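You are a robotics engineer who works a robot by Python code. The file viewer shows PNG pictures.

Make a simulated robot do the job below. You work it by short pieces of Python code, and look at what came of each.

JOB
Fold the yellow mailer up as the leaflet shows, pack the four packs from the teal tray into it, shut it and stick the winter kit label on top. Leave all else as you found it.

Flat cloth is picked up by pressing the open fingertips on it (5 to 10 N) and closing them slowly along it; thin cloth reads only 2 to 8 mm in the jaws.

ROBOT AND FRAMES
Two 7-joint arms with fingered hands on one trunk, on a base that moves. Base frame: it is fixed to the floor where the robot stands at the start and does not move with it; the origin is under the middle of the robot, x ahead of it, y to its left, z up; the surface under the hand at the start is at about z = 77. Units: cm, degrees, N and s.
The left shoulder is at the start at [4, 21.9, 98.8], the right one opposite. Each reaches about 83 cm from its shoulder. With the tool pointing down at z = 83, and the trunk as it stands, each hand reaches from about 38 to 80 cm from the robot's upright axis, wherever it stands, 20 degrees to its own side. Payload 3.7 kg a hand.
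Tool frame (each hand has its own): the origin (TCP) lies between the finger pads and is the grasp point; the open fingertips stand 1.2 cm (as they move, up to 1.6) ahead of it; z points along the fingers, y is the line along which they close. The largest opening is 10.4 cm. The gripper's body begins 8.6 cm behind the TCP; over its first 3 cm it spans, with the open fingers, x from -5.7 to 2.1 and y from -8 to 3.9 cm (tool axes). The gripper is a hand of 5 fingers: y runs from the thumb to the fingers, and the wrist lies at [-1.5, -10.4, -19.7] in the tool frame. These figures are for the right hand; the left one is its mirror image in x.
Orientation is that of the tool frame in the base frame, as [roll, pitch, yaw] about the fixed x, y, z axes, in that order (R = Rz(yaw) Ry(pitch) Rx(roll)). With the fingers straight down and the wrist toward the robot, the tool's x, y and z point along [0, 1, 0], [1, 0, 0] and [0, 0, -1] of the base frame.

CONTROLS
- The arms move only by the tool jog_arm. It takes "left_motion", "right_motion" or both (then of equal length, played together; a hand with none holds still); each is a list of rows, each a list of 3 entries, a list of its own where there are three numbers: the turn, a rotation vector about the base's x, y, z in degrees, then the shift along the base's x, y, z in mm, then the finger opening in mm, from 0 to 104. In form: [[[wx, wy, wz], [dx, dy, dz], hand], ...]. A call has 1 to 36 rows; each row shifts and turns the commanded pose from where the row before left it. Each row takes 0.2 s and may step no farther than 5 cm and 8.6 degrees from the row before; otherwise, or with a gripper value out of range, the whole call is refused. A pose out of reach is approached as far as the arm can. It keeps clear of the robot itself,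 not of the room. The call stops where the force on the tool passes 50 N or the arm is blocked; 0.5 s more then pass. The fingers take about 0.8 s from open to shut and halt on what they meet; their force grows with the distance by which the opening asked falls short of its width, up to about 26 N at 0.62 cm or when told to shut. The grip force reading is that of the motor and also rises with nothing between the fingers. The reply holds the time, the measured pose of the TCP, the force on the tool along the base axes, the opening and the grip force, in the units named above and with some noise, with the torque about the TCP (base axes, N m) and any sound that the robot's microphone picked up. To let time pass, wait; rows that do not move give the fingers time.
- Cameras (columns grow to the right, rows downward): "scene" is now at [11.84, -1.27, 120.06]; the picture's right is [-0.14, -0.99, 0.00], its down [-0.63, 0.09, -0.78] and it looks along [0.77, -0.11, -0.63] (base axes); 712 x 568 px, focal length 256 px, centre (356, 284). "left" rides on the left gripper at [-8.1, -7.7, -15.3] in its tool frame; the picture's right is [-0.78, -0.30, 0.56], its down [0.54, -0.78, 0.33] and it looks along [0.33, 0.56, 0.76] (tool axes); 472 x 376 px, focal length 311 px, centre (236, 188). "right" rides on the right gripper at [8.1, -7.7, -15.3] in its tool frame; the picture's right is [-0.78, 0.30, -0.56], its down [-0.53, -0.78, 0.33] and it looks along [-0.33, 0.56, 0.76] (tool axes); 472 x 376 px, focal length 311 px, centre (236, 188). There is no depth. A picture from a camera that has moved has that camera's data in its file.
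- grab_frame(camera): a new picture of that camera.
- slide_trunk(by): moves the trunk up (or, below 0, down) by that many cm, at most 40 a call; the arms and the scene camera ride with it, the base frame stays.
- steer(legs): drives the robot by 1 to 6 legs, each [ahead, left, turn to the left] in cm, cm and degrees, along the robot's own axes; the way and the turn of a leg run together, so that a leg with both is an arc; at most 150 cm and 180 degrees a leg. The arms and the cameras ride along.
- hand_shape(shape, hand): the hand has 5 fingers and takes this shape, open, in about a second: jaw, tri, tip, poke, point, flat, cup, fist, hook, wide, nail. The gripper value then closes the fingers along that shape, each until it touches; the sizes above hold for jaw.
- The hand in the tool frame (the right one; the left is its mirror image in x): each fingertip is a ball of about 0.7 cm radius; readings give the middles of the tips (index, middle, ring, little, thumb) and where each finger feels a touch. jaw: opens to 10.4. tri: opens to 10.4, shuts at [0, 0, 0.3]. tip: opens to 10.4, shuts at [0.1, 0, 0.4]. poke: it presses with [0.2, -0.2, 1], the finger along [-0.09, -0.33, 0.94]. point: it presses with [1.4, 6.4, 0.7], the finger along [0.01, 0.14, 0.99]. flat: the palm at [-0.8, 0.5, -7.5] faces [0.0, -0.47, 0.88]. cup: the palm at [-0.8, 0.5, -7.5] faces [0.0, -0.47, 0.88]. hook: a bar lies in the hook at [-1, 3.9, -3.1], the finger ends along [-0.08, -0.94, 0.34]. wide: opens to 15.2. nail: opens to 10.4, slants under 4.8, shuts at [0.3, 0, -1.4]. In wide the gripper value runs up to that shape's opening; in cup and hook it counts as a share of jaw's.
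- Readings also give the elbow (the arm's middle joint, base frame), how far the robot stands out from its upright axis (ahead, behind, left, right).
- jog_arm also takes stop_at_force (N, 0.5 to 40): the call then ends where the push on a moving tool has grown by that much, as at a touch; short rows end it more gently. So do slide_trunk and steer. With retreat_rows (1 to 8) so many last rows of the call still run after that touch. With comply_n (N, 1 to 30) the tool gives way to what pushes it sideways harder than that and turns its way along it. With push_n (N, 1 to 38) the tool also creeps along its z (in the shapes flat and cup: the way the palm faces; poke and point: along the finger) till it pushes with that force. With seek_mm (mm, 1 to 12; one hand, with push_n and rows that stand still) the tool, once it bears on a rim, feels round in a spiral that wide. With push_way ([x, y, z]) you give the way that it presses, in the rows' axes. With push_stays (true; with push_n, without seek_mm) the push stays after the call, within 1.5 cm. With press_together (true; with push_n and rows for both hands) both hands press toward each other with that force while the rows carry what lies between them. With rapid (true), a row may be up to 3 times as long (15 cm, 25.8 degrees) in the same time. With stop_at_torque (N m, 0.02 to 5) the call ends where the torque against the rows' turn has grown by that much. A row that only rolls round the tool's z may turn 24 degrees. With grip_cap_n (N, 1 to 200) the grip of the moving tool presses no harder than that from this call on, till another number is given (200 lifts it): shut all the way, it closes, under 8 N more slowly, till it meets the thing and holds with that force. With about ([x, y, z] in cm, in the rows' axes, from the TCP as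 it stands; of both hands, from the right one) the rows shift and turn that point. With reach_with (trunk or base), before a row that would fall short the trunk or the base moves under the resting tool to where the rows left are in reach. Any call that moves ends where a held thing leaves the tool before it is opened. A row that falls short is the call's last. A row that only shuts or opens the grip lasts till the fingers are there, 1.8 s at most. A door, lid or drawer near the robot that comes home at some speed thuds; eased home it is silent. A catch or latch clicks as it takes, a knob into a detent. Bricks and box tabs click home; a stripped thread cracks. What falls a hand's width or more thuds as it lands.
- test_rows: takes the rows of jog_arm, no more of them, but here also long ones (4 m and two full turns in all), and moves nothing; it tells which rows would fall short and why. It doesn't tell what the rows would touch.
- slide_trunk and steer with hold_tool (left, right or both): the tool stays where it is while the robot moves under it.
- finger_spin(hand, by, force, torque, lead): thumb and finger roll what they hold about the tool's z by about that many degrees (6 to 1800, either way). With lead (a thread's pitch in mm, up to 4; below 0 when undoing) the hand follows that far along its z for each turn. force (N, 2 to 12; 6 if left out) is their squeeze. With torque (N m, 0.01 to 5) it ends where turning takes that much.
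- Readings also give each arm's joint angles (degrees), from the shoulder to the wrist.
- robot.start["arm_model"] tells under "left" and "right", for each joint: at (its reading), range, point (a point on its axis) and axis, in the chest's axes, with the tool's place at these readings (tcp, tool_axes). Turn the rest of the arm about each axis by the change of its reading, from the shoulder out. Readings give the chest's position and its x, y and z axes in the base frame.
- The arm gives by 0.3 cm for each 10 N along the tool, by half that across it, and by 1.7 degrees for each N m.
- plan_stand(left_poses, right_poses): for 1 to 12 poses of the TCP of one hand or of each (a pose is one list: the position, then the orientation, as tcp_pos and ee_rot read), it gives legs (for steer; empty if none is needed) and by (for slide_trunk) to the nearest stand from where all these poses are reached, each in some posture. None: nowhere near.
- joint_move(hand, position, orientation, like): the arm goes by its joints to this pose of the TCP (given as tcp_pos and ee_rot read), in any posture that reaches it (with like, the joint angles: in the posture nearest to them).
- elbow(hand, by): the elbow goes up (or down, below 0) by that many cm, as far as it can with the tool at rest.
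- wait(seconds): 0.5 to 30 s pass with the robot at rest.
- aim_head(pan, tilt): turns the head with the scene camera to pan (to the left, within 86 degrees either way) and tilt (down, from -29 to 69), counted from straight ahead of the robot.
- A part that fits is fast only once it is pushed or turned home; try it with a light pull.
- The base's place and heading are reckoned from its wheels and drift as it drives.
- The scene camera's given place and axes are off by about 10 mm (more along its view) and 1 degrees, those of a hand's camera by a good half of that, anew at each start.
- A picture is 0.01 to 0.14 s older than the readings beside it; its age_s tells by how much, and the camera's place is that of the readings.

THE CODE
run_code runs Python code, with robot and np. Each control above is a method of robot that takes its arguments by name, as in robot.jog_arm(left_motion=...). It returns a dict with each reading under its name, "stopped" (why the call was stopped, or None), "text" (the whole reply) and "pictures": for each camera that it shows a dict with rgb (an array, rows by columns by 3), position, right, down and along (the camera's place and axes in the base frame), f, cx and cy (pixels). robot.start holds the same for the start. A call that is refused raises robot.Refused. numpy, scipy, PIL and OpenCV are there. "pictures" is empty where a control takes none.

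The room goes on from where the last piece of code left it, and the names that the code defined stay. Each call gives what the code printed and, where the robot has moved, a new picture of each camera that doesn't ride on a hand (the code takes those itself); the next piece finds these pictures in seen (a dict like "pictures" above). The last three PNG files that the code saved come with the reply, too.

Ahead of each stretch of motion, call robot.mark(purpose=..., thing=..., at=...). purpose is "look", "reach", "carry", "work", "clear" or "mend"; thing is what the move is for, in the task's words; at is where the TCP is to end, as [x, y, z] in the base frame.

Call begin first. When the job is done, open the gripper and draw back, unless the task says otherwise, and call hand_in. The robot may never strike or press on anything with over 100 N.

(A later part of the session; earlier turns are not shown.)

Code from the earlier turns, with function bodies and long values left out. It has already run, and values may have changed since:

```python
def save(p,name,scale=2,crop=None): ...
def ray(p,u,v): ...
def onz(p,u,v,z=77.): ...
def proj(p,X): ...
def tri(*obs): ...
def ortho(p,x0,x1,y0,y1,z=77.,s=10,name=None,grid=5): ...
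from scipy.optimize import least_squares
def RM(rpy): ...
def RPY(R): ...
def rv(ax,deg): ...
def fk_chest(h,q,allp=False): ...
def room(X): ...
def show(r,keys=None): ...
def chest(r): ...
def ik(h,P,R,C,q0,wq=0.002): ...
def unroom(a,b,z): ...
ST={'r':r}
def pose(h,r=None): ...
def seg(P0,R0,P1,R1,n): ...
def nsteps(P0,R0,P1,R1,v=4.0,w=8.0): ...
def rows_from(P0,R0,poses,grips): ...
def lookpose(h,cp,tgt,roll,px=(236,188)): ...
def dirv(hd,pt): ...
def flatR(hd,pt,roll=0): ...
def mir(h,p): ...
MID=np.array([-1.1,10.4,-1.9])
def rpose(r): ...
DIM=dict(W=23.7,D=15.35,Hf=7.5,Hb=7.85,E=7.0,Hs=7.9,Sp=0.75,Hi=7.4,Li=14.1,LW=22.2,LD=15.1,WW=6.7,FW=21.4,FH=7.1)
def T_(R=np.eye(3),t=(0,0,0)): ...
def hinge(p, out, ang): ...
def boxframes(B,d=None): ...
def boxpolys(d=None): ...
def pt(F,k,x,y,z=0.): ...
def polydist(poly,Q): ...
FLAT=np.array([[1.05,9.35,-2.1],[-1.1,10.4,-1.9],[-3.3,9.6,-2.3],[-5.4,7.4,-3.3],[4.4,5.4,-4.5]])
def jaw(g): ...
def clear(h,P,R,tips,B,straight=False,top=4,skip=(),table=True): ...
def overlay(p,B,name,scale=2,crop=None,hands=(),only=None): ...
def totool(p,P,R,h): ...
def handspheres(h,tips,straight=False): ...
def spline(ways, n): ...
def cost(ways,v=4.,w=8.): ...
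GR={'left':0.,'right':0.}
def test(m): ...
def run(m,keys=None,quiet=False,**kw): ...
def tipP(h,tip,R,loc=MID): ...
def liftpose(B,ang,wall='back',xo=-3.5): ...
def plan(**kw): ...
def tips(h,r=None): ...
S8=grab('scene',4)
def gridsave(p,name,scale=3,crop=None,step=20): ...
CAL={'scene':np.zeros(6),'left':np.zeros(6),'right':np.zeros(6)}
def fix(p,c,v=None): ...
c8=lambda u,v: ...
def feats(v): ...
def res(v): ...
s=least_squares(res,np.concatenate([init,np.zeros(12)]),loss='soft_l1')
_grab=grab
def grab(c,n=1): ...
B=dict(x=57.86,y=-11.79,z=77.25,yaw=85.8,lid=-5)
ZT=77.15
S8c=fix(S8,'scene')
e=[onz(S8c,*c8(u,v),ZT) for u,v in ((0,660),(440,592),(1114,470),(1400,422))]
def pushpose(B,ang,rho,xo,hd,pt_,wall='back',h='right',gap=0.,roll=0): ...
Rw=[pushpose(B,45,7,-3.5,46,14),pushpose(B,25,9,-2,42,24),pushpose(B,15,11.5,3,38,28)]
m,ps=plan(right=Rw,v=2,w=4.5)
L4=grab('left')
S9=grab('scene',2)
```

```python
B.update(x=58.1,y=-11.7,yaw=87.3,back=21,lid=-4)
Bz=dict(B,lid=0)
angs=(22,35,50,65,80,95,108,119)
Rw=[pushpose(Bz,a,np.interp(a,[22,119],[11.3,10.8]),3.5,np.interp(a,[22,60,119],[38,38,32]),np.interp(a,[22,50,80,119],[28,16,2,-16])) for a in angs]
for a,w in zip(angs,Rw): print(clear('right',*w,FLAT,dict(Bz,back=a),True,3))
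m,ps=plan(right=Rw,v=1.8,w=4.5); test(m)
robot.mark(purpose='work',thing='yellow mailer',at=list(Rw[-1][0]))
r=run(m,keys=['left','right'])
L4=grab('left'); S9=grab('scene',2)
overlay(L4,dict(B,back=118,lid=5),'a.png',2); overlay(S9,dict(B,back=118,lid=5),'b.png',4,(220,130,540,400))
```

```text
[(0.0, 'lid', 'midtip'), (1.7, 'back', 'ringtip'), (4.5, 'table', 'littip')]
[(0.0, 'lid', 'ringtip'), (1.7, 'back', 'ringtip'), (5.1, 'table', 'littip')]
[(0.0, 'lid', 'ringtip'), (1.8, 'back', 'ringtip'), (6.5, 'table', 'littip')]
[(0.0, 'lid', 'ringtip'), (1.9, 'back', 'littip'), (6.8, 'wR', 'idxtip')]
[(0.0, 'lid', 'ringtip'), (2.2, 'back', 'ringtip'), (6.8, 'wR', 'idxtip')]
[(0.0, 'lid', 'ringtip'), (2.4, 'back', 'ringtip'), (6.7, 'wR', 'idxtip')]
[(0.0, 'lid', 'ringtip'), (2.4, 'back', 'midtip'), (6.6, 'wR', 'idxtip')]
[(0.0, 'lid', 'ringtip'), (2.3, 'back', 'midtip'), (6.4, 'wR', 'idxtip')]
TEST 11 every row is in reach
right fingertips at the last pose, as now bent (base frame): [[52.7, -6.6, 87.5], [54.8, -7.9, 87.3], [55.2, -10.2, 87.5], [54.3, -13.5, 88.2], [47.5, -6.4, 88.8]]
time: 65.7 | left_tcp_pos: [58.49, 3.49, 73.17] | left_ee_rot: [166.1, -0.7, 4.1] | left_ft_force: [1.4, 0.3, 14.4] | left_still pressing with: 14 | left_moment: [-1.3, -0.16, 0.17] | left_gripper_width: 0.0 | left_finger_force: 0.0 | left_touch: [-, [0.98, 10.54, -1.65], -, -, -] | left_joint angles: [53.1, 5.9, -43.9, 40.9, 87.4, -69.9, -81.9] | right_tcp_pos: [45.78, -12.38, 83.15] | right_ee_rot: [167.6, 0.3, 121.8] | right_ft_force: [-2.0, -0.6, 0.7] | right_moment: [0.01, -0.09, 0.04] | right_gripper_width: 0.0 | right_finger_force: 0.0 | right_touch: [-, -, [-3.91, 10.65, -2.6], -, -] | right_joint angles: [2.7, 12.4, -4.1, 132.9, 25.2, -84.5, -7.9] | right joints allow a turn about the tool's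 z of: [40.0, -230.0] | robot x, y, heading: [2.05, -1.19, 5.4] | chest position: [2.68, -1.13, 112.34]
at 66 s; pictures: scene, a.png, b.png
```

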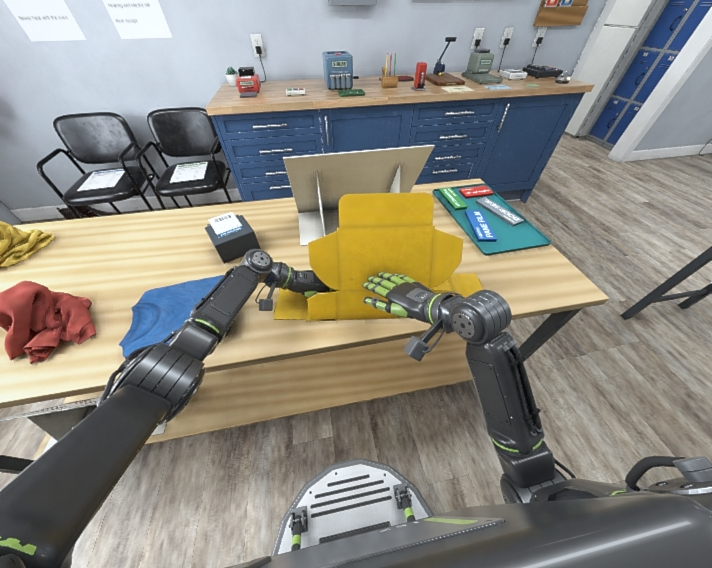

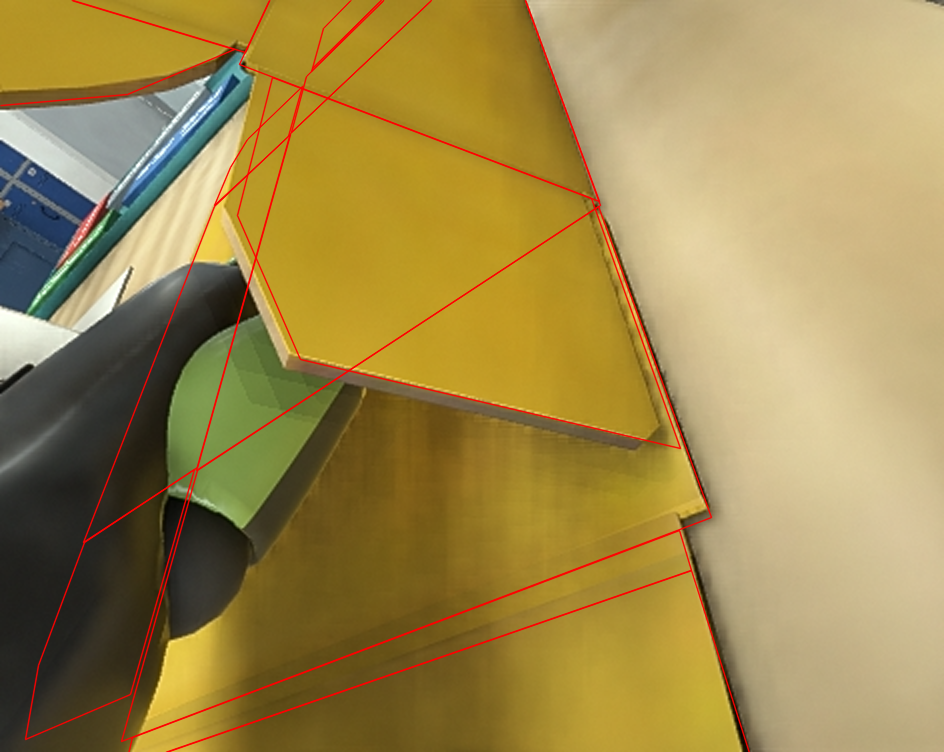

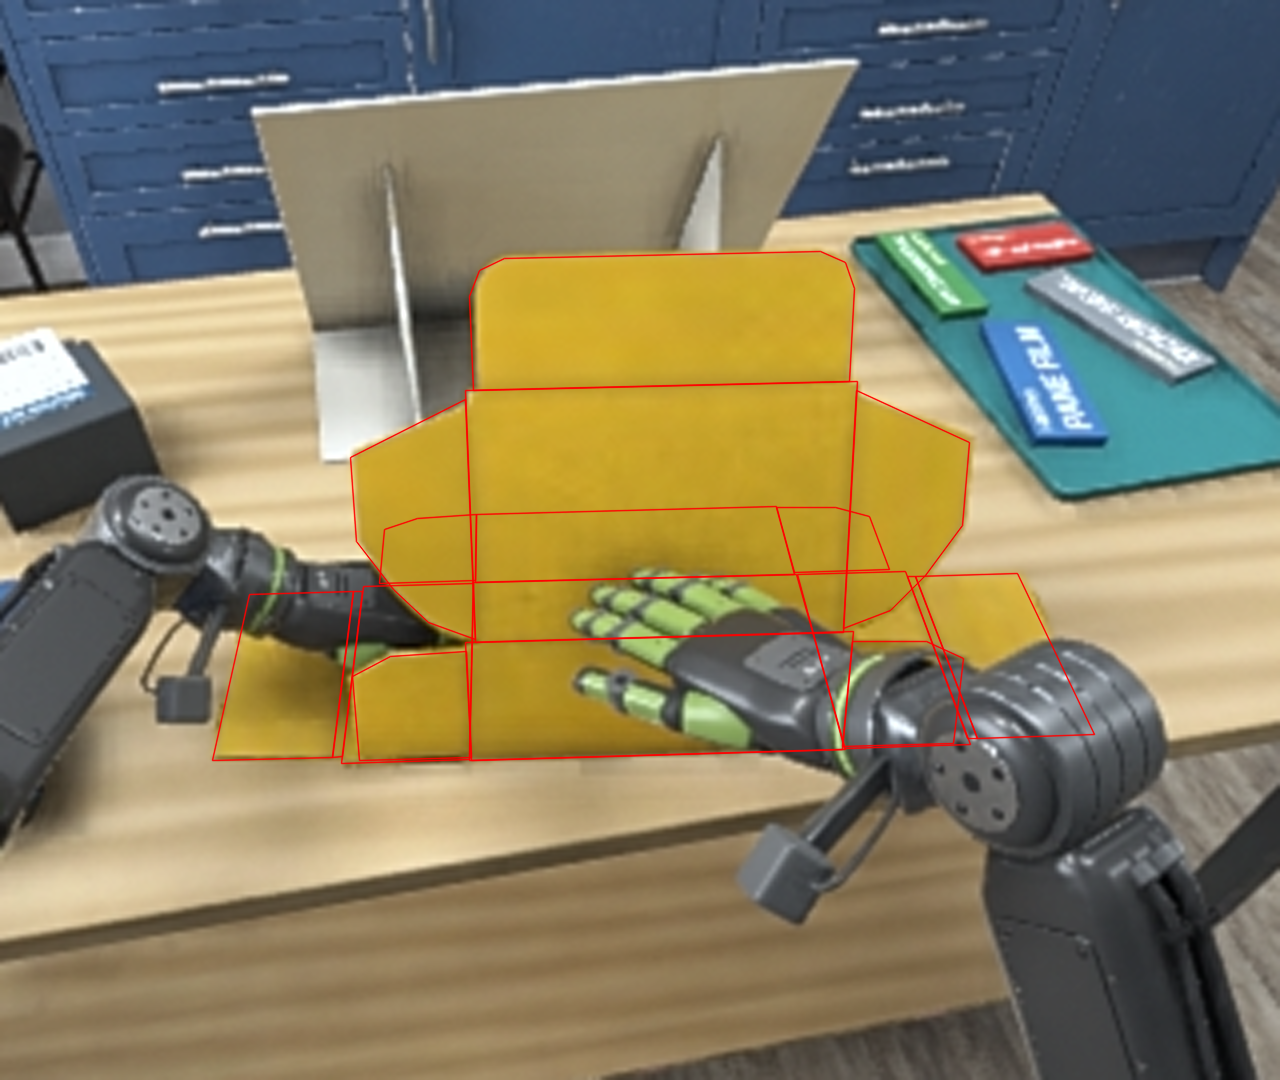

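```python
robot.mark(purpose='clear',thing='yellow mailer',at=[37,-16,86])
Rw=[pushpose(Bz,a,rho,xo,hd,p_) for a,rho,xo,hd,p_ in ((100,11,3.5,32,-14),(80,11.5,3,32,-14),(68,12.5,1,32,-14))]
m,ps=plan(right=Rw,v=1.8); test(m)
r=run(m,keys=['left','right'])
r=robot.wait(seconds=1); ST['r']=r; print(r['right_elbow'])
L4=grab('left'); S9=grab('scene',2)
overlay(L4,dict(B,back=90,lid=0),'a.png',2); overlay(S9,dict(B,back=90,lid=0),'b.png',4,(220,130,540,400))
```

```text
TEST 7 right hand would fall short: row 4, 5, 6, 7 (row 4: joint 4 at its end (1 is at the shoulder); short by 0.5 cm and 0.0 degrees; the last pose is in reach with the trunk moved by 10.0 cm; with reach_with the robot looks for a place from which the rows are in reach)
right fingertips at the last pose, as now bent (base frame): [[42.5, -8.5, 88.6], [44.6, -9.9, 88.3], [45.2, -12.2, 88.9], [44.1, -15.4, 89.2], [37.3, -8.4
time: 67.8 | left_tcp_pos: [58.45, 3.49, 73.18] | left_ee_rot: [166.2, -0.7, 4.2] | left_ft_force: [0.8, 0.2, 14.1] | left_still pressing with: 14 | left_moment: [-1.34, -0.18, 0.14] | left_gripper_width: 9.61 | left_finger_force: 0.0 | left_touch: [-, [1.12, 10.51, -1.56], -, -, -] | left_joint angles: [53.1, 5.9, -43.9, 40.9, 87.4, -69.9, -81.9] | right_tcp_pos: [40.17, -12.02, 83.78] | right_ee_rot: [166.0, 0.1, 122.4] | right_ft_force: [-0.3, -0.4, -0.1] | right_moment: [0.01, -0.09, 0.03] | right_gripper_width: 0.0 | right_finger_force: 0.1 | right_touch: [-, -, [-3.69, 10.39, -2.3], -, -] | right_joint angles: [-7.1, 12.8, -3.9, 143.7, 24.2, -83.7, -6.5] | right hand out of reach, approached as far as the arm can: row 4 (row 4: joint 4 at its end (1 is at the shoulder); short by 0.6 cm and 0.0 degrees) | right joints allow a turn about the tool's z of: [0.0, -290.0] | robot x, y, heading: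 [2.05, -1.19, 5.4] | chest position: [2.63, -1.14, 112.34]
[7.79, -29.5, 81.32]
at 69 s; pictures: scene, a.png, b.png
```

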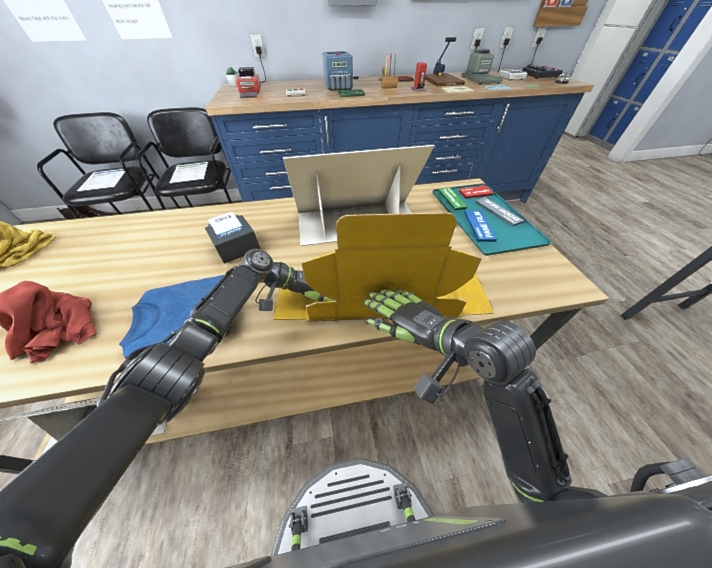

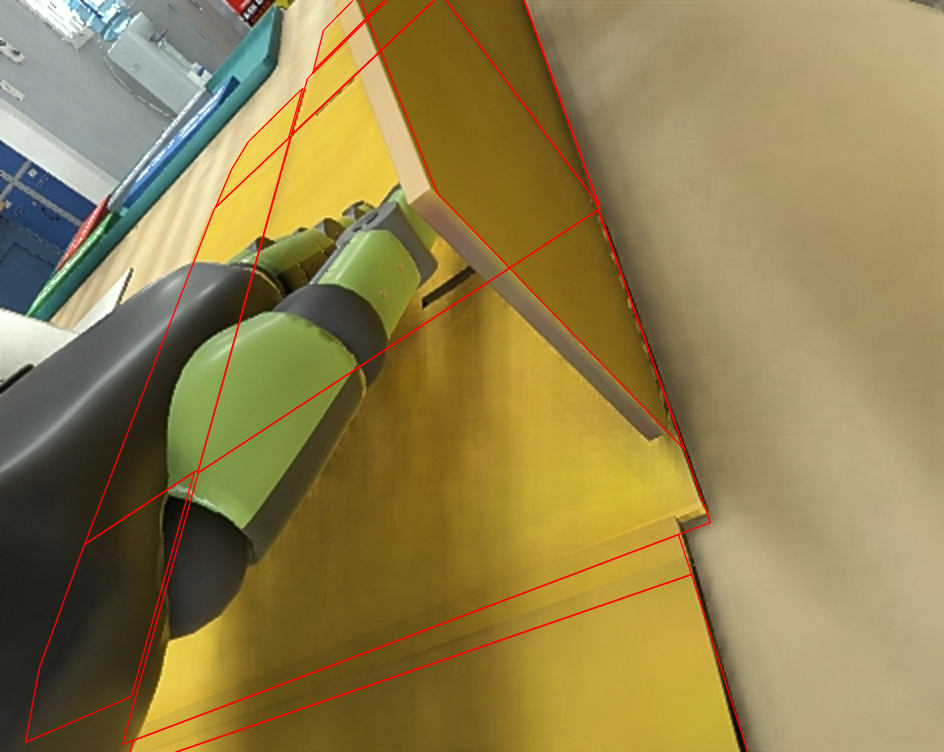

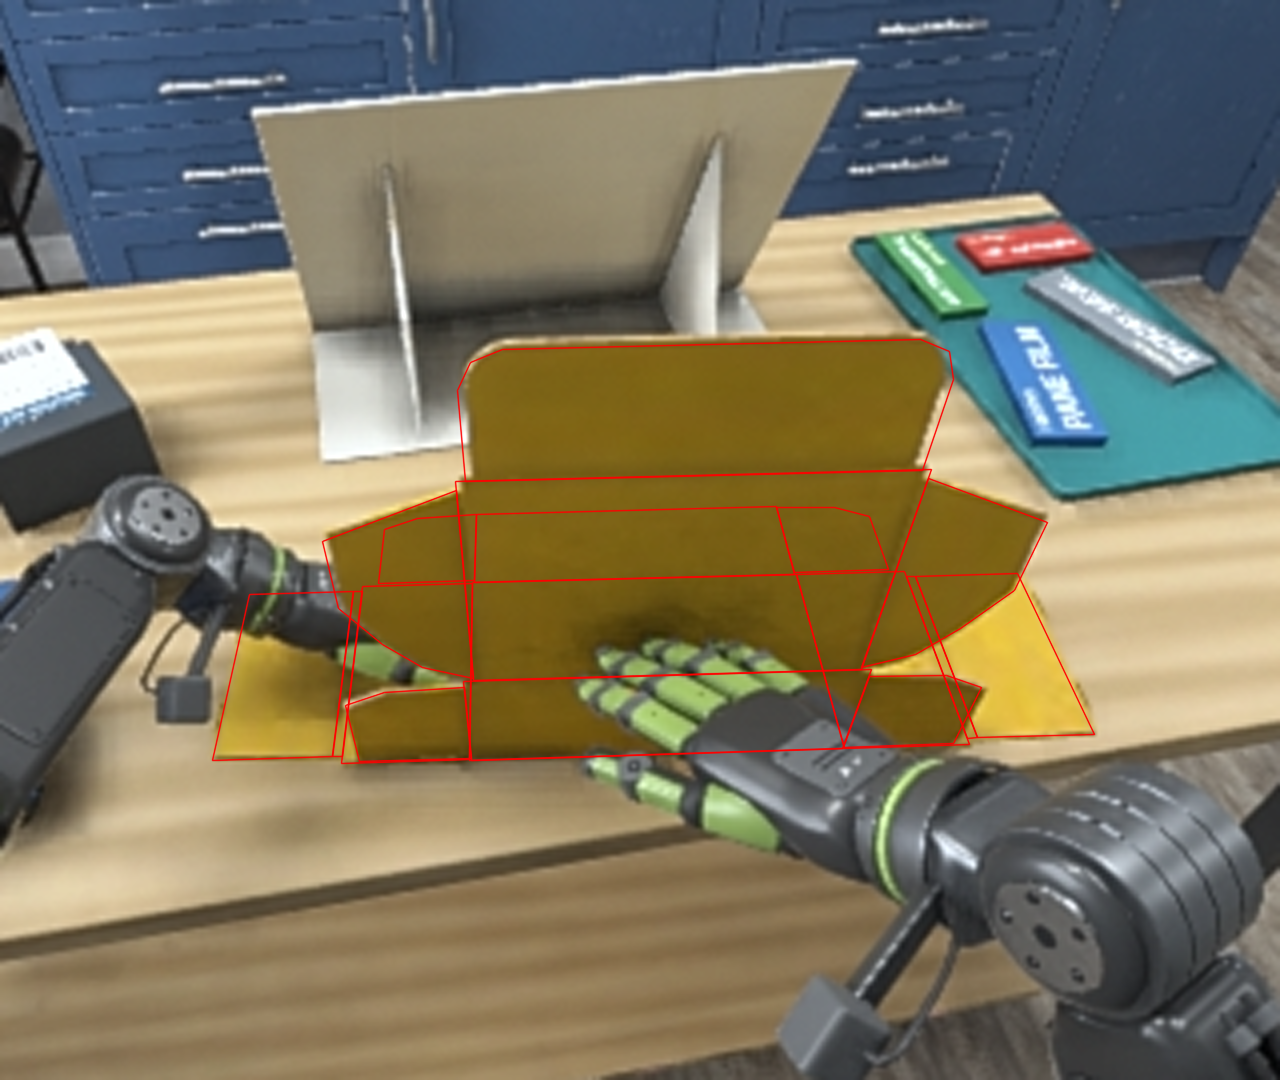

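```python
def ok(m):
    t=robot.test_rows(**{k:v[:36] for k,v in m.items()})['text']
    good=t.startswith('every row')
    if not good: print('NOT IN REACH',t[:400])
    return good
Rw=[pushpose(Bz,68,11,2.5,58,-5)]
m,ps=plan(right=Rw,v=1.8,w=6)
print([clear('right',P,R,FLAT,dict(Bz,back=75),True,1) for P,R in ps['right']])
if ok(m):
    r=run(m,keys=['right'])
    L4=grab('left'); S9=grab('scene',2)
    overlay(L4,dict(B,back=80,lid=0),'a.png',2); overlay(S9,dict(B,back=80,lid=0),'b.png',4,(220,130,540,400))
```

```text
[[(-0.8, 'lid', 'ring')], [(-0.7, 'lid', 'littip')], [(-0.2, 'lid', 'littip')], [(0.5, 'lid', 'littip')], [(1.3, 'lid', 'littip')]]
time: 70.4 | right_tcp_pos: [38.09, -15.44, 80.57] | right_ee_rot: [156.9, -0.1, 148.2] | right_ft_force: [-1.3, -0.4, -0.5] | right_moment: [0.0, -0.03, 0.0] | right_gripper_width: 0.0 | right_finger_force: 0.1 | right_joint angles: [-18.4, 27.9, 10.1, 131.1, 70.7, -65.1, -41.7] | right joints allow a turn about the tool's z of: [50.0, -250.0] | robot x, y, heading: [2.06, -1.19, 5.4] | chest position: [2.64, -1.18, 112.3]
at 70 s; pictures: scene, a.png, b.png
```

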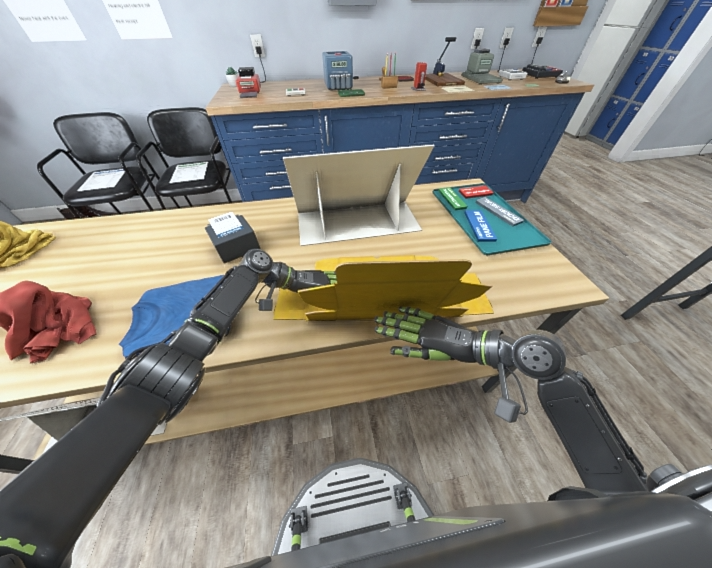

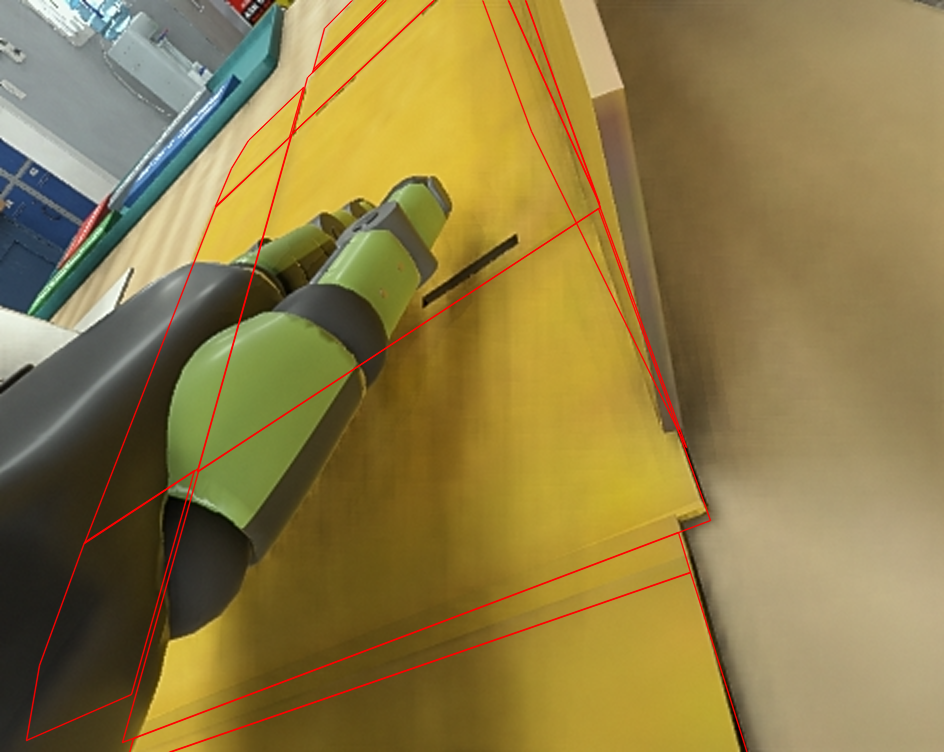

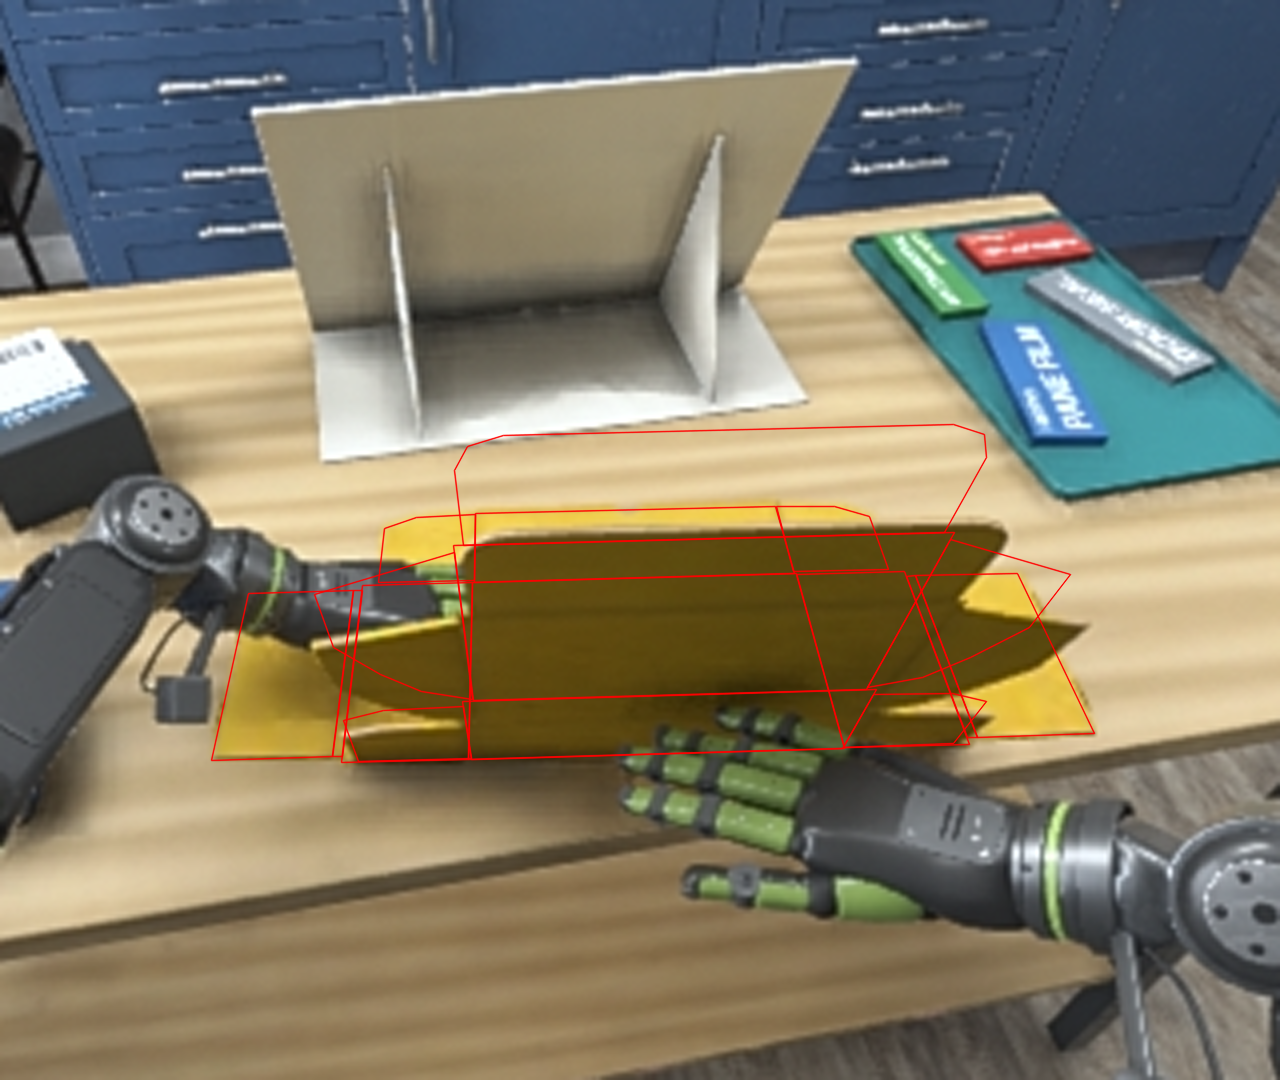

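```python
for a in (130,135,141): print(a,clear('left',*pose('left'),FLAT,dict(B,back=a,lid=6),True,3,skip=('base','outR','front','inR','spR','efR'),table=False))
angs=(80,95,110,122,132,141)
Rw=[pushpose(Bz,a,10.8,2.5,np.interp(a,[68,100,141],[58,54,48]),np.interp(a,[68,100,141],[-5,-12,-28])) for a in angs]
for a,w in zip(angs,Rw): print(clear('right',*w,FLAT,dict(Bz,back=a),True,3))
m,ps=plan(right=Rw,v=1.8,w=4.5)
robot.mark(purpose='work',thing='yellow mailer',at=list(Rw[-1][0]))
if ok(m):
    r=run(m,keys=['left','right']); r=robot.wait(seconds=1.5); ST['r']=r; show(r,['right'])
    L4=grab('left'); S9=grab('scene',2)
    overlay(L4,dict(B,back=140,lid=7),'a.png',2); overlay(S9,dict(B,back=140,lid=7),'b.png',4,(220,130,540,400))
```

```text
130 [(0.4, 'ebR', 'palm'), (0.9, 'back', 'thtip'), (1.6, 'wR', 'palm')]
135 [(-0.1, 'ebR', 'palm'), (0.6, 'back', 'th'), (1.1, 'wR', 'palm')]
141 [(-0.6, 'ebR', 'palm'), (0.1, 'back', 'th'), (0.4, 'wR', 'palm')]
[(0.0, 'lid', 'littip'), (2.0, 'back', 'littip'), (4.5, 'wL', 'palm')]
[(0.0, 'lid', 'littip'), (2.5, 'back', 'ringtip'), (5.5, 'wL', 'palm')]
[(0.0, 'lid', 'littip'), (2.7, 'back', 'midtip'), (6.0, 'wL', 'lit')]
[(0.0, 'lid', 'ringtip'), (2.5, 'back', 'midtip'), (6.4, 'wL', 'lit')]
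[(0.0, 'lid', 'ringtip'), (2.4, 'back', 'midtip'), (6.9, 'wL', 'lit')]
[(0.0, 'lid', 'ringtip'), (2.3, 'back', 'midtip'), (7.0, 'base', 'midtip')]
time: 72.5 | left_tcp_pos: [58.48, 3.5, 73.16] | left_ee_rot: [165.9, -0.6, 4.0] | left_ft_force: [1.4, -0.1, 13.8] | left_still pressing with: 14 | left_moment: [-1.36, -0.15, 0.09] | left_gripper_width: 9.62 | left_finger_force: 0.0 | left_touch: [-, [1.12, 10.69, -1.59], -, -, [-3.27, 1.19, -8.2]] | left_joint angles: [53.1, 5.9, -43.8, 40.9, 87.6, -70.0, -82.0] | right_tcp_pos: [50.43, -16.47, 83.27] | right_ee_rot: [179.6, 0.0, 138.2] | right_ft_force: [-1.3, 0.2, 0.8] | right_moment: [0.07, -0.18, 0.12] | right_gripper_width: 0.0 | right_finger_force: 0.1 | right_touch: [-, -, [-3.51, 10.41, -2.38], -, -] | right_joint angles: [22.0, 30.6, -11.3, 113.7, 50.8, -88.7, -13.5] | right joints allow a turn about the tool's z of: [100.0, -180.0] | robot x, y, heading: [2.05, -1.19, 5.4] | chest position: [2.69, -1.17, 112.29]
time: 74.0 | right_tcp_pos: [50.43, -16.43, 83.3] | right_ee_rot: [179.4, 0.1, 138.0] | right_ft_force: [-0.6, 0.7, 2.4] | right_mean force: [-1.52, 0.52, 2.21] | right_moment: [0.15, -0.25, 0.13] | right_gripper_width: 0.0 | right_finger_force: 0.0 | right_touch: [-, -, [-3.57, 10.05, -1.97], -, -] | right_joint angles: [21.9, 30.7, -11.2, 113.9, 50.8, -88.6, -13.5] | robot x, y, heading: [2.06, -1.19, 5.4] | chest position: [2.7, -1.15, 112.29]
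at 74 s; pictures: scene, a.png, b.png
```

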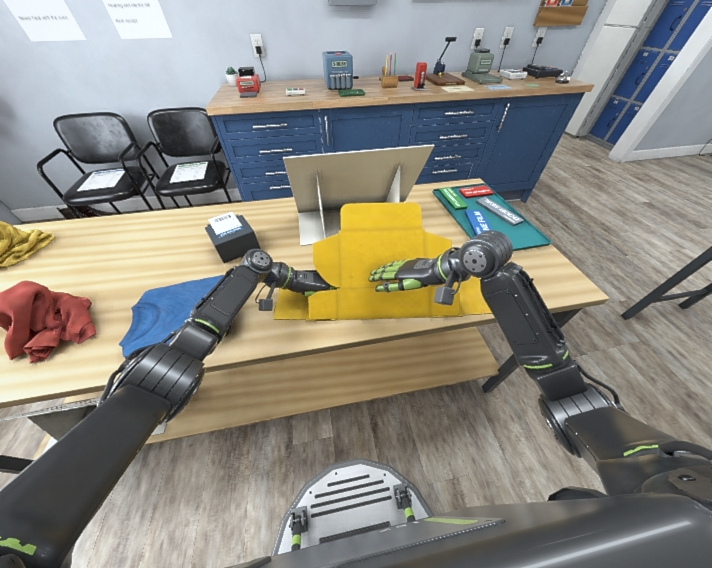

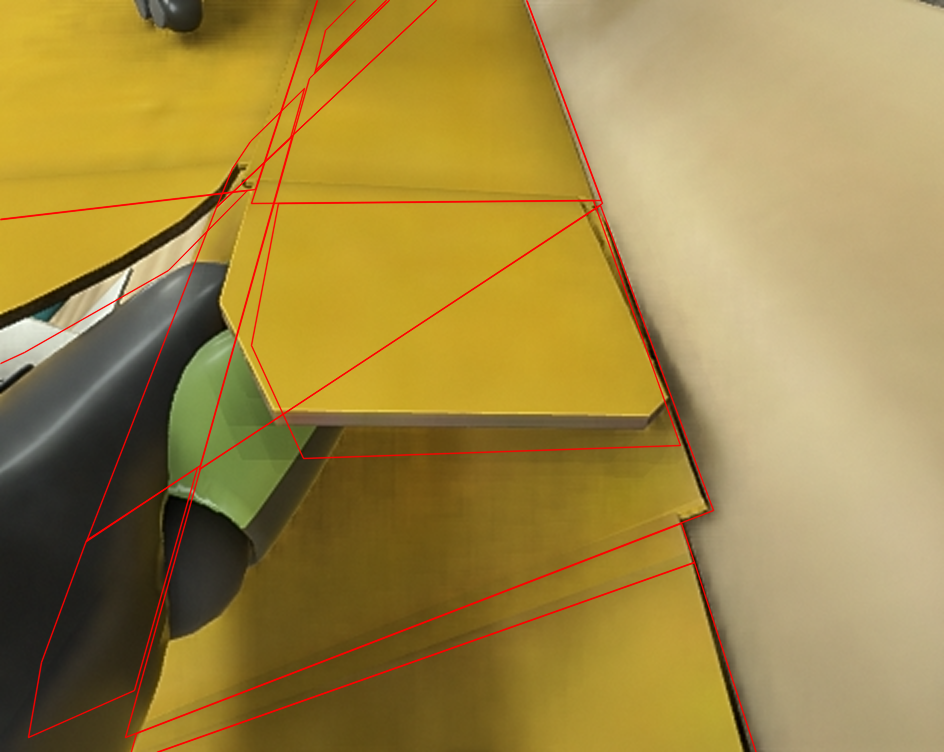

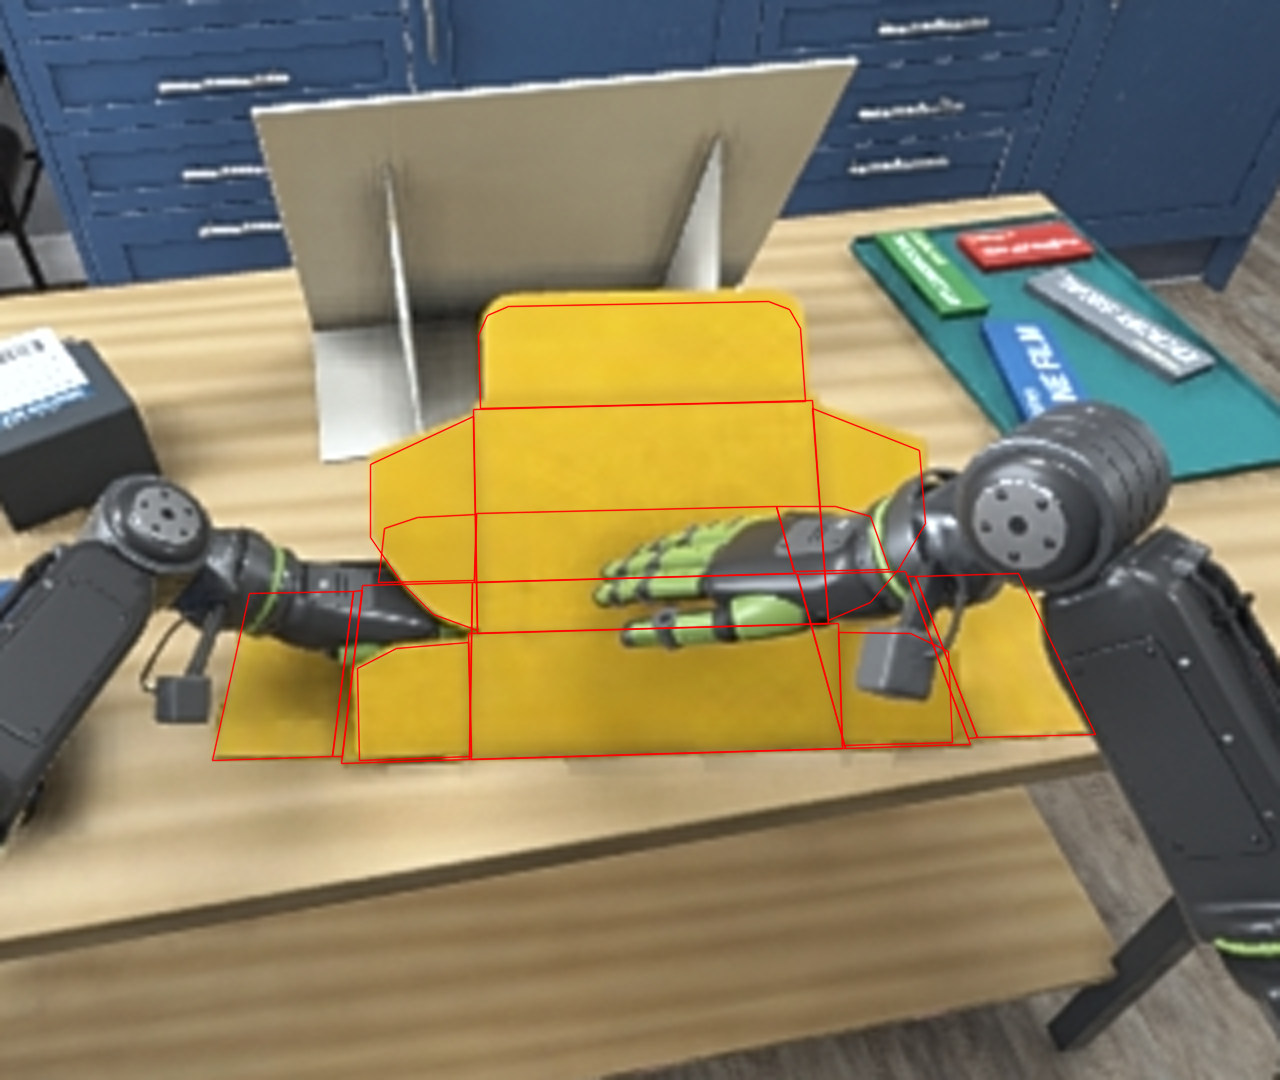

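```python
angs=(125,110,95,80,70)
Rw=[pushpose(Bz,a,10.8,np.interp(a,[70,90],[0,2.5]),np.interp(a,[68,100,141],[58,54,48]),np.interp(a,[68,100,141],[-5,-12,-28])) for a in angs]
m,ps=plan(right=Rw,v=2.0,w=5)
robot.mark(purpose='clear',thing='yellow mailer',at=list(Rw[-1][0]))
if ok(m):
    r=run(m,keys=['right'])
    L4=grab('left'); S9=grab('scene',2)
    overlay(L4,dict(B,back=86,lid=0),'a.png',2); overlay(S9,dict(B,back=86,lid=0),'b.png',4,(220,130,540,400))
```

```text
time: 76.2 | right_tcp_pos: [38.35, -17.91, 80.67] | right_ee_rot: [157.4, 0.2, 147.5] | right_ft_force: [0.1, -0.4, -0.6] | right_moment: [0.01, 0.02, -0.01] | right_gripper_width: 0.0 | right_finger_force: 0.1 | right_joint angles: [-20.2, 30.5, 13.7, 129.6, 74.8, -64.5, -43.9] | right joints allow a turn about the tool's z of: [50.0, -240.0] | robot x, y, heading: [2.05, -1.19, 5.4] | chest position: [2.59, -1.12, 112.39]
at 76 s; pictures: scene, a.png, b.png
```

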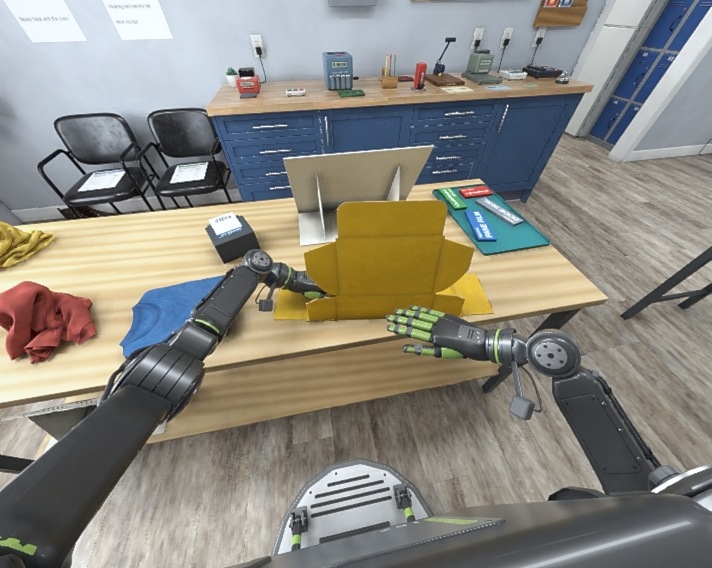

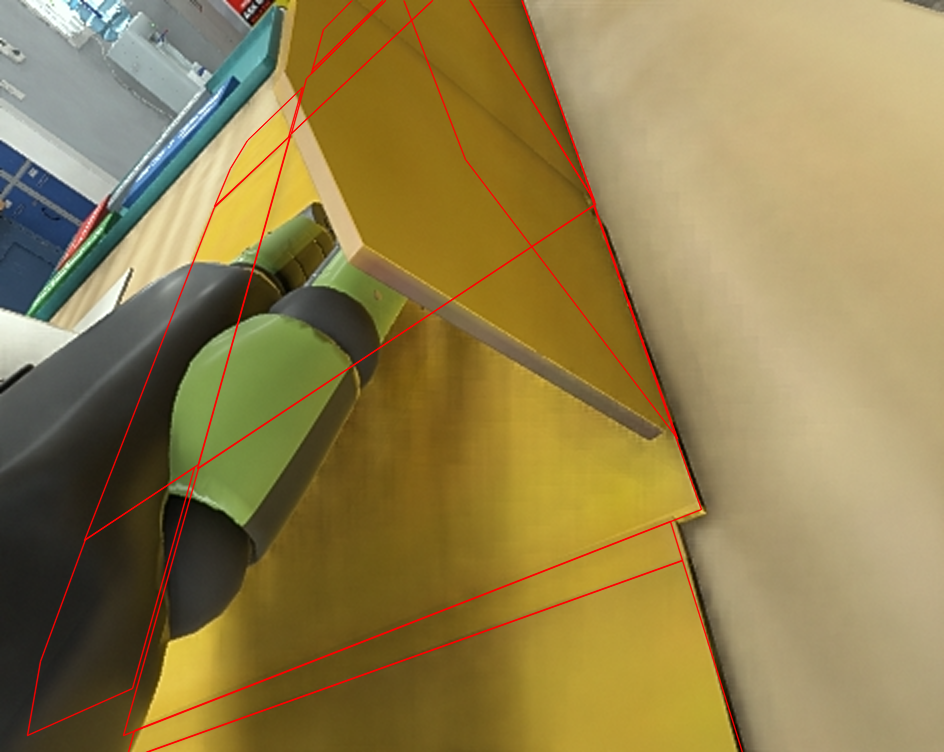

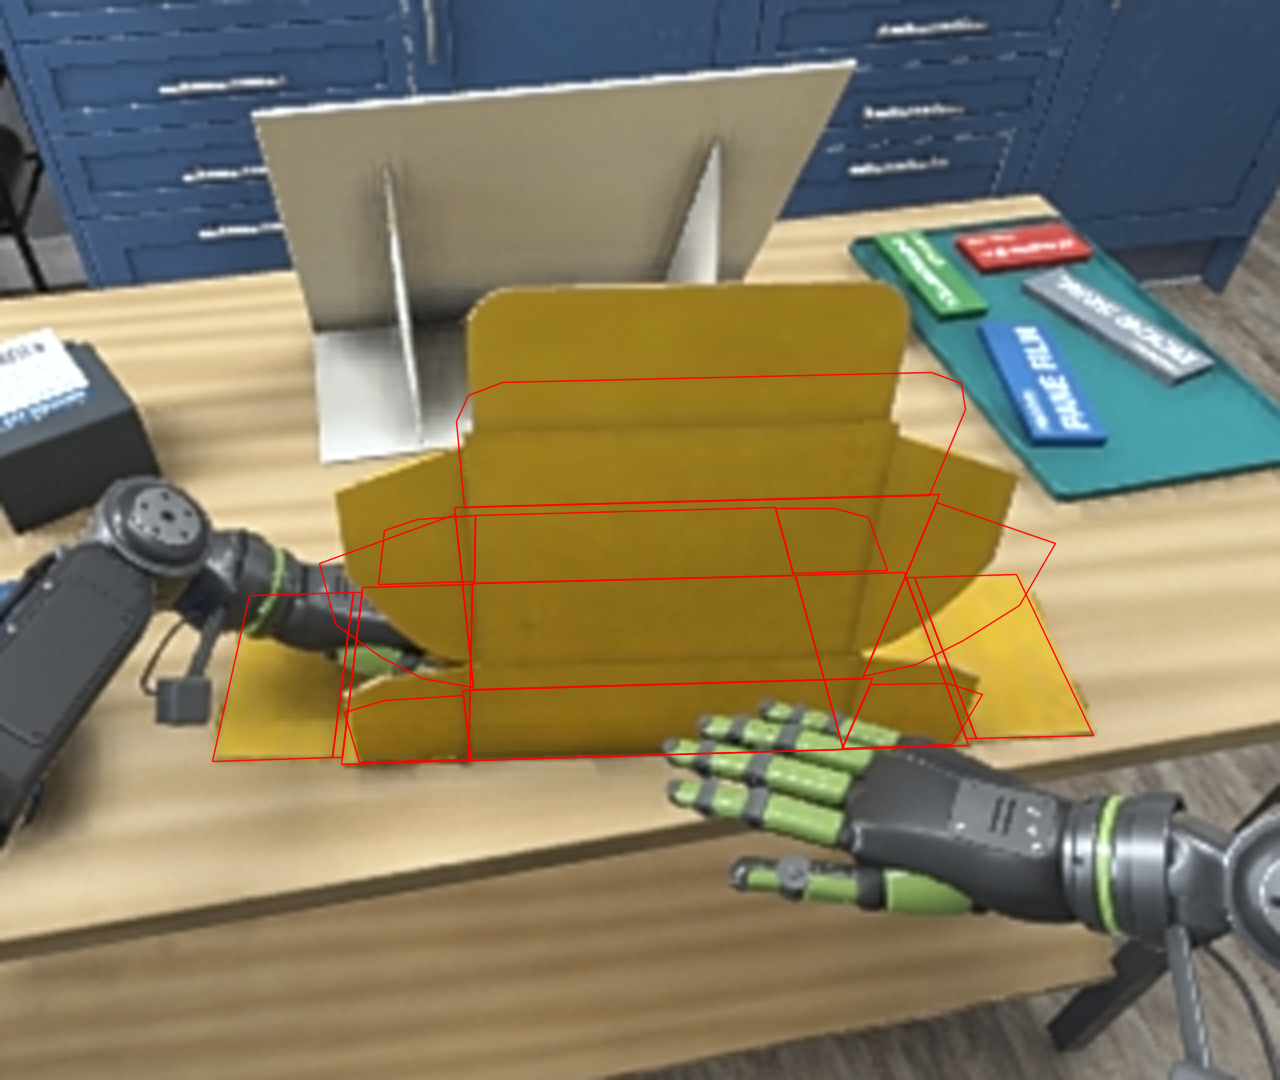

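```python
def fitbox(B,obs,free,prior=None,verbose=True):
    # obs: list of (picture, {(panel,x,y):(u,v)})
    x0=np.array([B.get(k,0.) for k in free],float)
    def f(v):
        F=boxframes(dict(B,**dict(zip(free,v)))); out=[]
        for p,ob in obs:
            for key,uv in ob.items():
                X=pt(F,*key); out+=list((proj(p,X)-uv)*((X-p['position'])@p['along'])/p['f']/np.hypot(0.1,0.004*((X-p['position'])@p['along'])))
        return np.array(out+list((v-x0)*0.01))
    s=least_squares(f,x0,loss='soft_l1'); Bn=dict(B,**{k:round(float(x),2) for k,x in zip(free,s.x)})
    if verbose: print({k:Bn[k] for k in free},'res',np.abs(s.fun[:-len(free)]).round(1))
    return Bn
def cv(crop,sc,ob): return {k:(crop[0]+u/sc,crop[1]+v/sc) for k,(u,v) in ob.items()}
B=fitbox(dict(B,back=100,lid=2),[(S9,cv((220,130),4,{('lid',11.2,14.9):(463,433),('lid',-11.2,14.9):(899,423),('wR',-11.3,6.8):(335,493),('wL',11.3,6.8):(1018,476),('flap',0,7.1):(690,283)})),(L4,cv((0,0),2,{('ebR',-6.0,7.05):(355,260)}))],['back','lid','flap'])
def toolR(hd,tiltx=0,tilty=0):
    # tool y heading hd, z down; tiltx>0 leans the fingers toward +y(tool); tilty>0 leans them toward +x(tool)
    y=dirv(hd,0); z=np.array([0,0,-1.]); R=np.stack([np.cross(y,z),y,z],1)
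    return R@rv([0,1,0],tilty)@rv([1,0,0],-tiltx)
F=boxframes(B); Gp=pt(F,'flap',0,3.8); print('grip',Gp,room(Gp))
def turnpose(ang,lift,ty=28):
    a=np.interp(ang,[0,30,60,80,108,140,170],[48.5,46.5,46.5,48.5,51,54,55.9]); hd=-2.7-ang
    lean=np.interp(ang,[0,40,170],[Gp[0]-50.3,3,3])
    P=unroom(a,-17.7,Gp[2]+lift)+dirv(hd,0)*lean
    return P,toolR(hd,0,ty)
for (a,b,dz,ty) in ((4,-18,9,28),(4,-12,9,28),(4,-18,9,15),(4,-18,3,28),(2,-5,9,28)):
    C=(unroom(a+0.6,b,112.3+dz),rv([0,0,1],6)); q=np.array([90,20,-50,70,80,-100,60.]); print(a,b,dz,ty)
    for ang in (0,45,90,130,170):
        q,e,ea=ik('left',*turnpose(ang,5 if 0<ang<170 else 0,ty),C,q); print('  ',ang,q.round(),round(e,1),round(ea))
```

```text
{'back': 102.17, 'lid': -0.88, 'flap': 1.62} res [1.2 0.6 0.5 0.8 0.8 0.7 0.5 0.6 0.  0.  0.2 0.1]
grip [ 55.76 -11.59 103.39] [ 53.93 -18.3 ]
4 -18 9 28
   0 [  89.    6.  -89.   96.   46. -107.   64.] 0.0 0
   45 [ 92.  21. -82. 120.  52. -87.  35.] 0.0 0
   90 [ 81.  32. -70. 114.  79. -63. -26.] 0.0 0
   130 [ 75.  25. -58.  89. 107. -83. -86.] 0.0 0
   170 [  78.   10.  -61.   54.  111. -113. -135.] 0.0 0
4 -12 9 28
   0 [  90.   -5.  -90.   84.   47. -105.   65.] 0.0 0
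   45 [ 94.  10. -84. 111.  52. -87.  38.] 0.0 0
   90 [ 84.  21. -74. 108.  74. -62. -21.] 0.0 0
   130 [ 76.  16. -59.  84. 103. -81. -83.] 0.0 0
   170 [  79.    0.  -61.   45.  108. -111. -135.] 0.0 0
4 -18 9 15
   0 [  84.   13.  -81.  101.   46. -101.   66.] 0.0 0
   45 [ 85.  24. -72. 116.  61. -83.  31.] 0.0 0
   90 [ 76.  25. -60. 103.  87. -76. -30.] 0.0 0
   130 [ 76.  16. -55.  78. 105. -97. -80.] 0.0 0
   170 [  85.    5.  -73.   48.  113. -114. -131.] 0.0 0
4 -18 3 28
   0 [  95.    6.  -84.   95.   51. -110.   61.] 0.0 0
   45 [ 96.  19. -74. 117.  60. -91.  31.] 0.0 0
   90 [ 83.  28. -60. 111.  83. -73. -27.] 0.0 0
   130 [ 78.  20. -50.  86. 107. -91. -81.] 0.0 0
   170 [  85.   10.  -64.   53.  118. -114. -132.] 0.0 0
2 -5 9 28
   0 [ 91. -19. -91.  61.  47. -99.  59.] 0.0 0
   45 [ 95.  -2. -85.  95.  51. -83.  36.] 0.0 0
   90 [ 85.   9. -75.  94.  72. -61. -22.] 0.0 0
   130 [ 79.   3. -60.  69. 100. -80. -86.] 0.0 0
   170 [  88.  -21.  -61.    8.  102. -110. -152.] 0.6 2
at 76 s; pictures: none, as the robot has not moved
```

```python
P,R=pose('left')
Lw=[(P+[0,1,2.5],flatR(-86,-17)),(P+[-1,16,5],flatR(-80,-20)),(np.array([48,20,98.]),toolR(-35,0,10))]
Rw=[tipP('right',[43,-25,88],flatR(50,-5)),tipP('right',[43,-42,91],flatR(32,-8))]
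m,ps=plan(left=Lw,right=Rw,v=3,w=7)
print([clear('left',P,R,FLAT,B,True,1,skip=('base',),table=False) for P,R in ps['left']])
robot.mark(purpose='clear',thing='yellow mailer',at=list(Lw[-1][0]))
if ok(m):
    r=run(m)
    robot.mark(purpose='reach',thing='yellow mailer',at=[55,-12,110])
    robot.hand_shape(shape='jaw',hand='left'); GR['left']=104
    robot.slide_trunk(by=9)
    r=robot.steer(legs=[[1.5,-13.5,1.2]]); ST['r']=r; show(r); print(room(r['robot x, y, heading']))
    S10=grab('scene',3); overlay(S10,B,'a.png',3,(160,120,560,440))
```

```text
[[(1.8, 'back', 'thtip')], [(1.6, 'ebR', 'thtip')], [(1.3, 'ebR', 'thtip')], [(2.1, 'ebR', 'thtip')], [(3.2, 'inR', 'midtip')], [(3.6, 'inR', 'midtip')], [(4.4, 'inR', 'midtip')], [(5.8, 'inR', 'midtip')], [(6.5, 'ebR', 'thtip')], [(6.0, 'wR', 'thtip')], [(5.7, 'wR', 'idxtip')], [(5.5, 'wR', 'idxtip')], [(5.7, 'wR', 'idxtip')], [(7.2, 'wR', 'idxtip')]]
time: 80.3 | left_tcp_pos: [48.12, 20.39, 96.94] | left_ee_rot: [-177.1, -9.6, 54.9] | left_ft_force: [0.0, -0.1, -0.4] | left_moment: [0.01, -0.04, 0.01] | left_gripper_width: 0.0 | left_finger_force: 0.0 | left_joint angles: [58.8, 42.5, -39.7, 117.5, 61.0, -94.0, 11.8] | right_tcp_pos: [34.58, -45.91, 85.42] | right_ee_rot: [160.2, -0.7, 122.2] | right_ft_force: [-0.5, 0.1, 0.4] | right_moment: [0.03, 0.02, -0.01] | right_gripper_width: 0.0 | right_finger_force: 0.0 | right_joint angles: [-37.7, 34.9, 61.1, 111.7, 99.1, -74.9, -53.2] | left joints allow a turn about the tool's z of: [190.0, -160.0] | right joints allow a turn about the tool's z of: [120.0, -150.0] | robot x, y, heading: [2.05, -1.19, 5.4] | chest position: [2.86, -1.05, 112.25]
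time: 84.8 | left_tcp_pos: [50.76, 8.4, 106.01] | left_ee_rot: [-177.0, -9.6, 56.1] | left_ft_force: [-0.1, -0.1, 0.5] | left_moment: [0.04, -0.04, 0.0] | left_gripper_width: 10.41 | left_finger_force: 0.0 | left_joint angles: [59.2, 42.6, -40.1, 117.5, 61.1, -93.8, 12.0] | right_tcp_pos: [38.46, -57.96, 94.39] | right_ee_rot: [160.2, -0.5, 123.4] | right_ft_force: [0.1, 0.6, 0.4] | right_moment: [0.04, 0.01, 0.01] | right_gripper_width: 0.0 | right_finger_force: 0.1 | right_joint angles: [-37.8, 34.9, 61.2, 112.1, 98.9, -74.9, -53.1] | robot x, y, heading: [5.61, -13.54, 6.8] | chest position: [5.91, -13.99, 121.17]
[  3.92 -14.12]
at 85 s; pictures: scene, a.png
```

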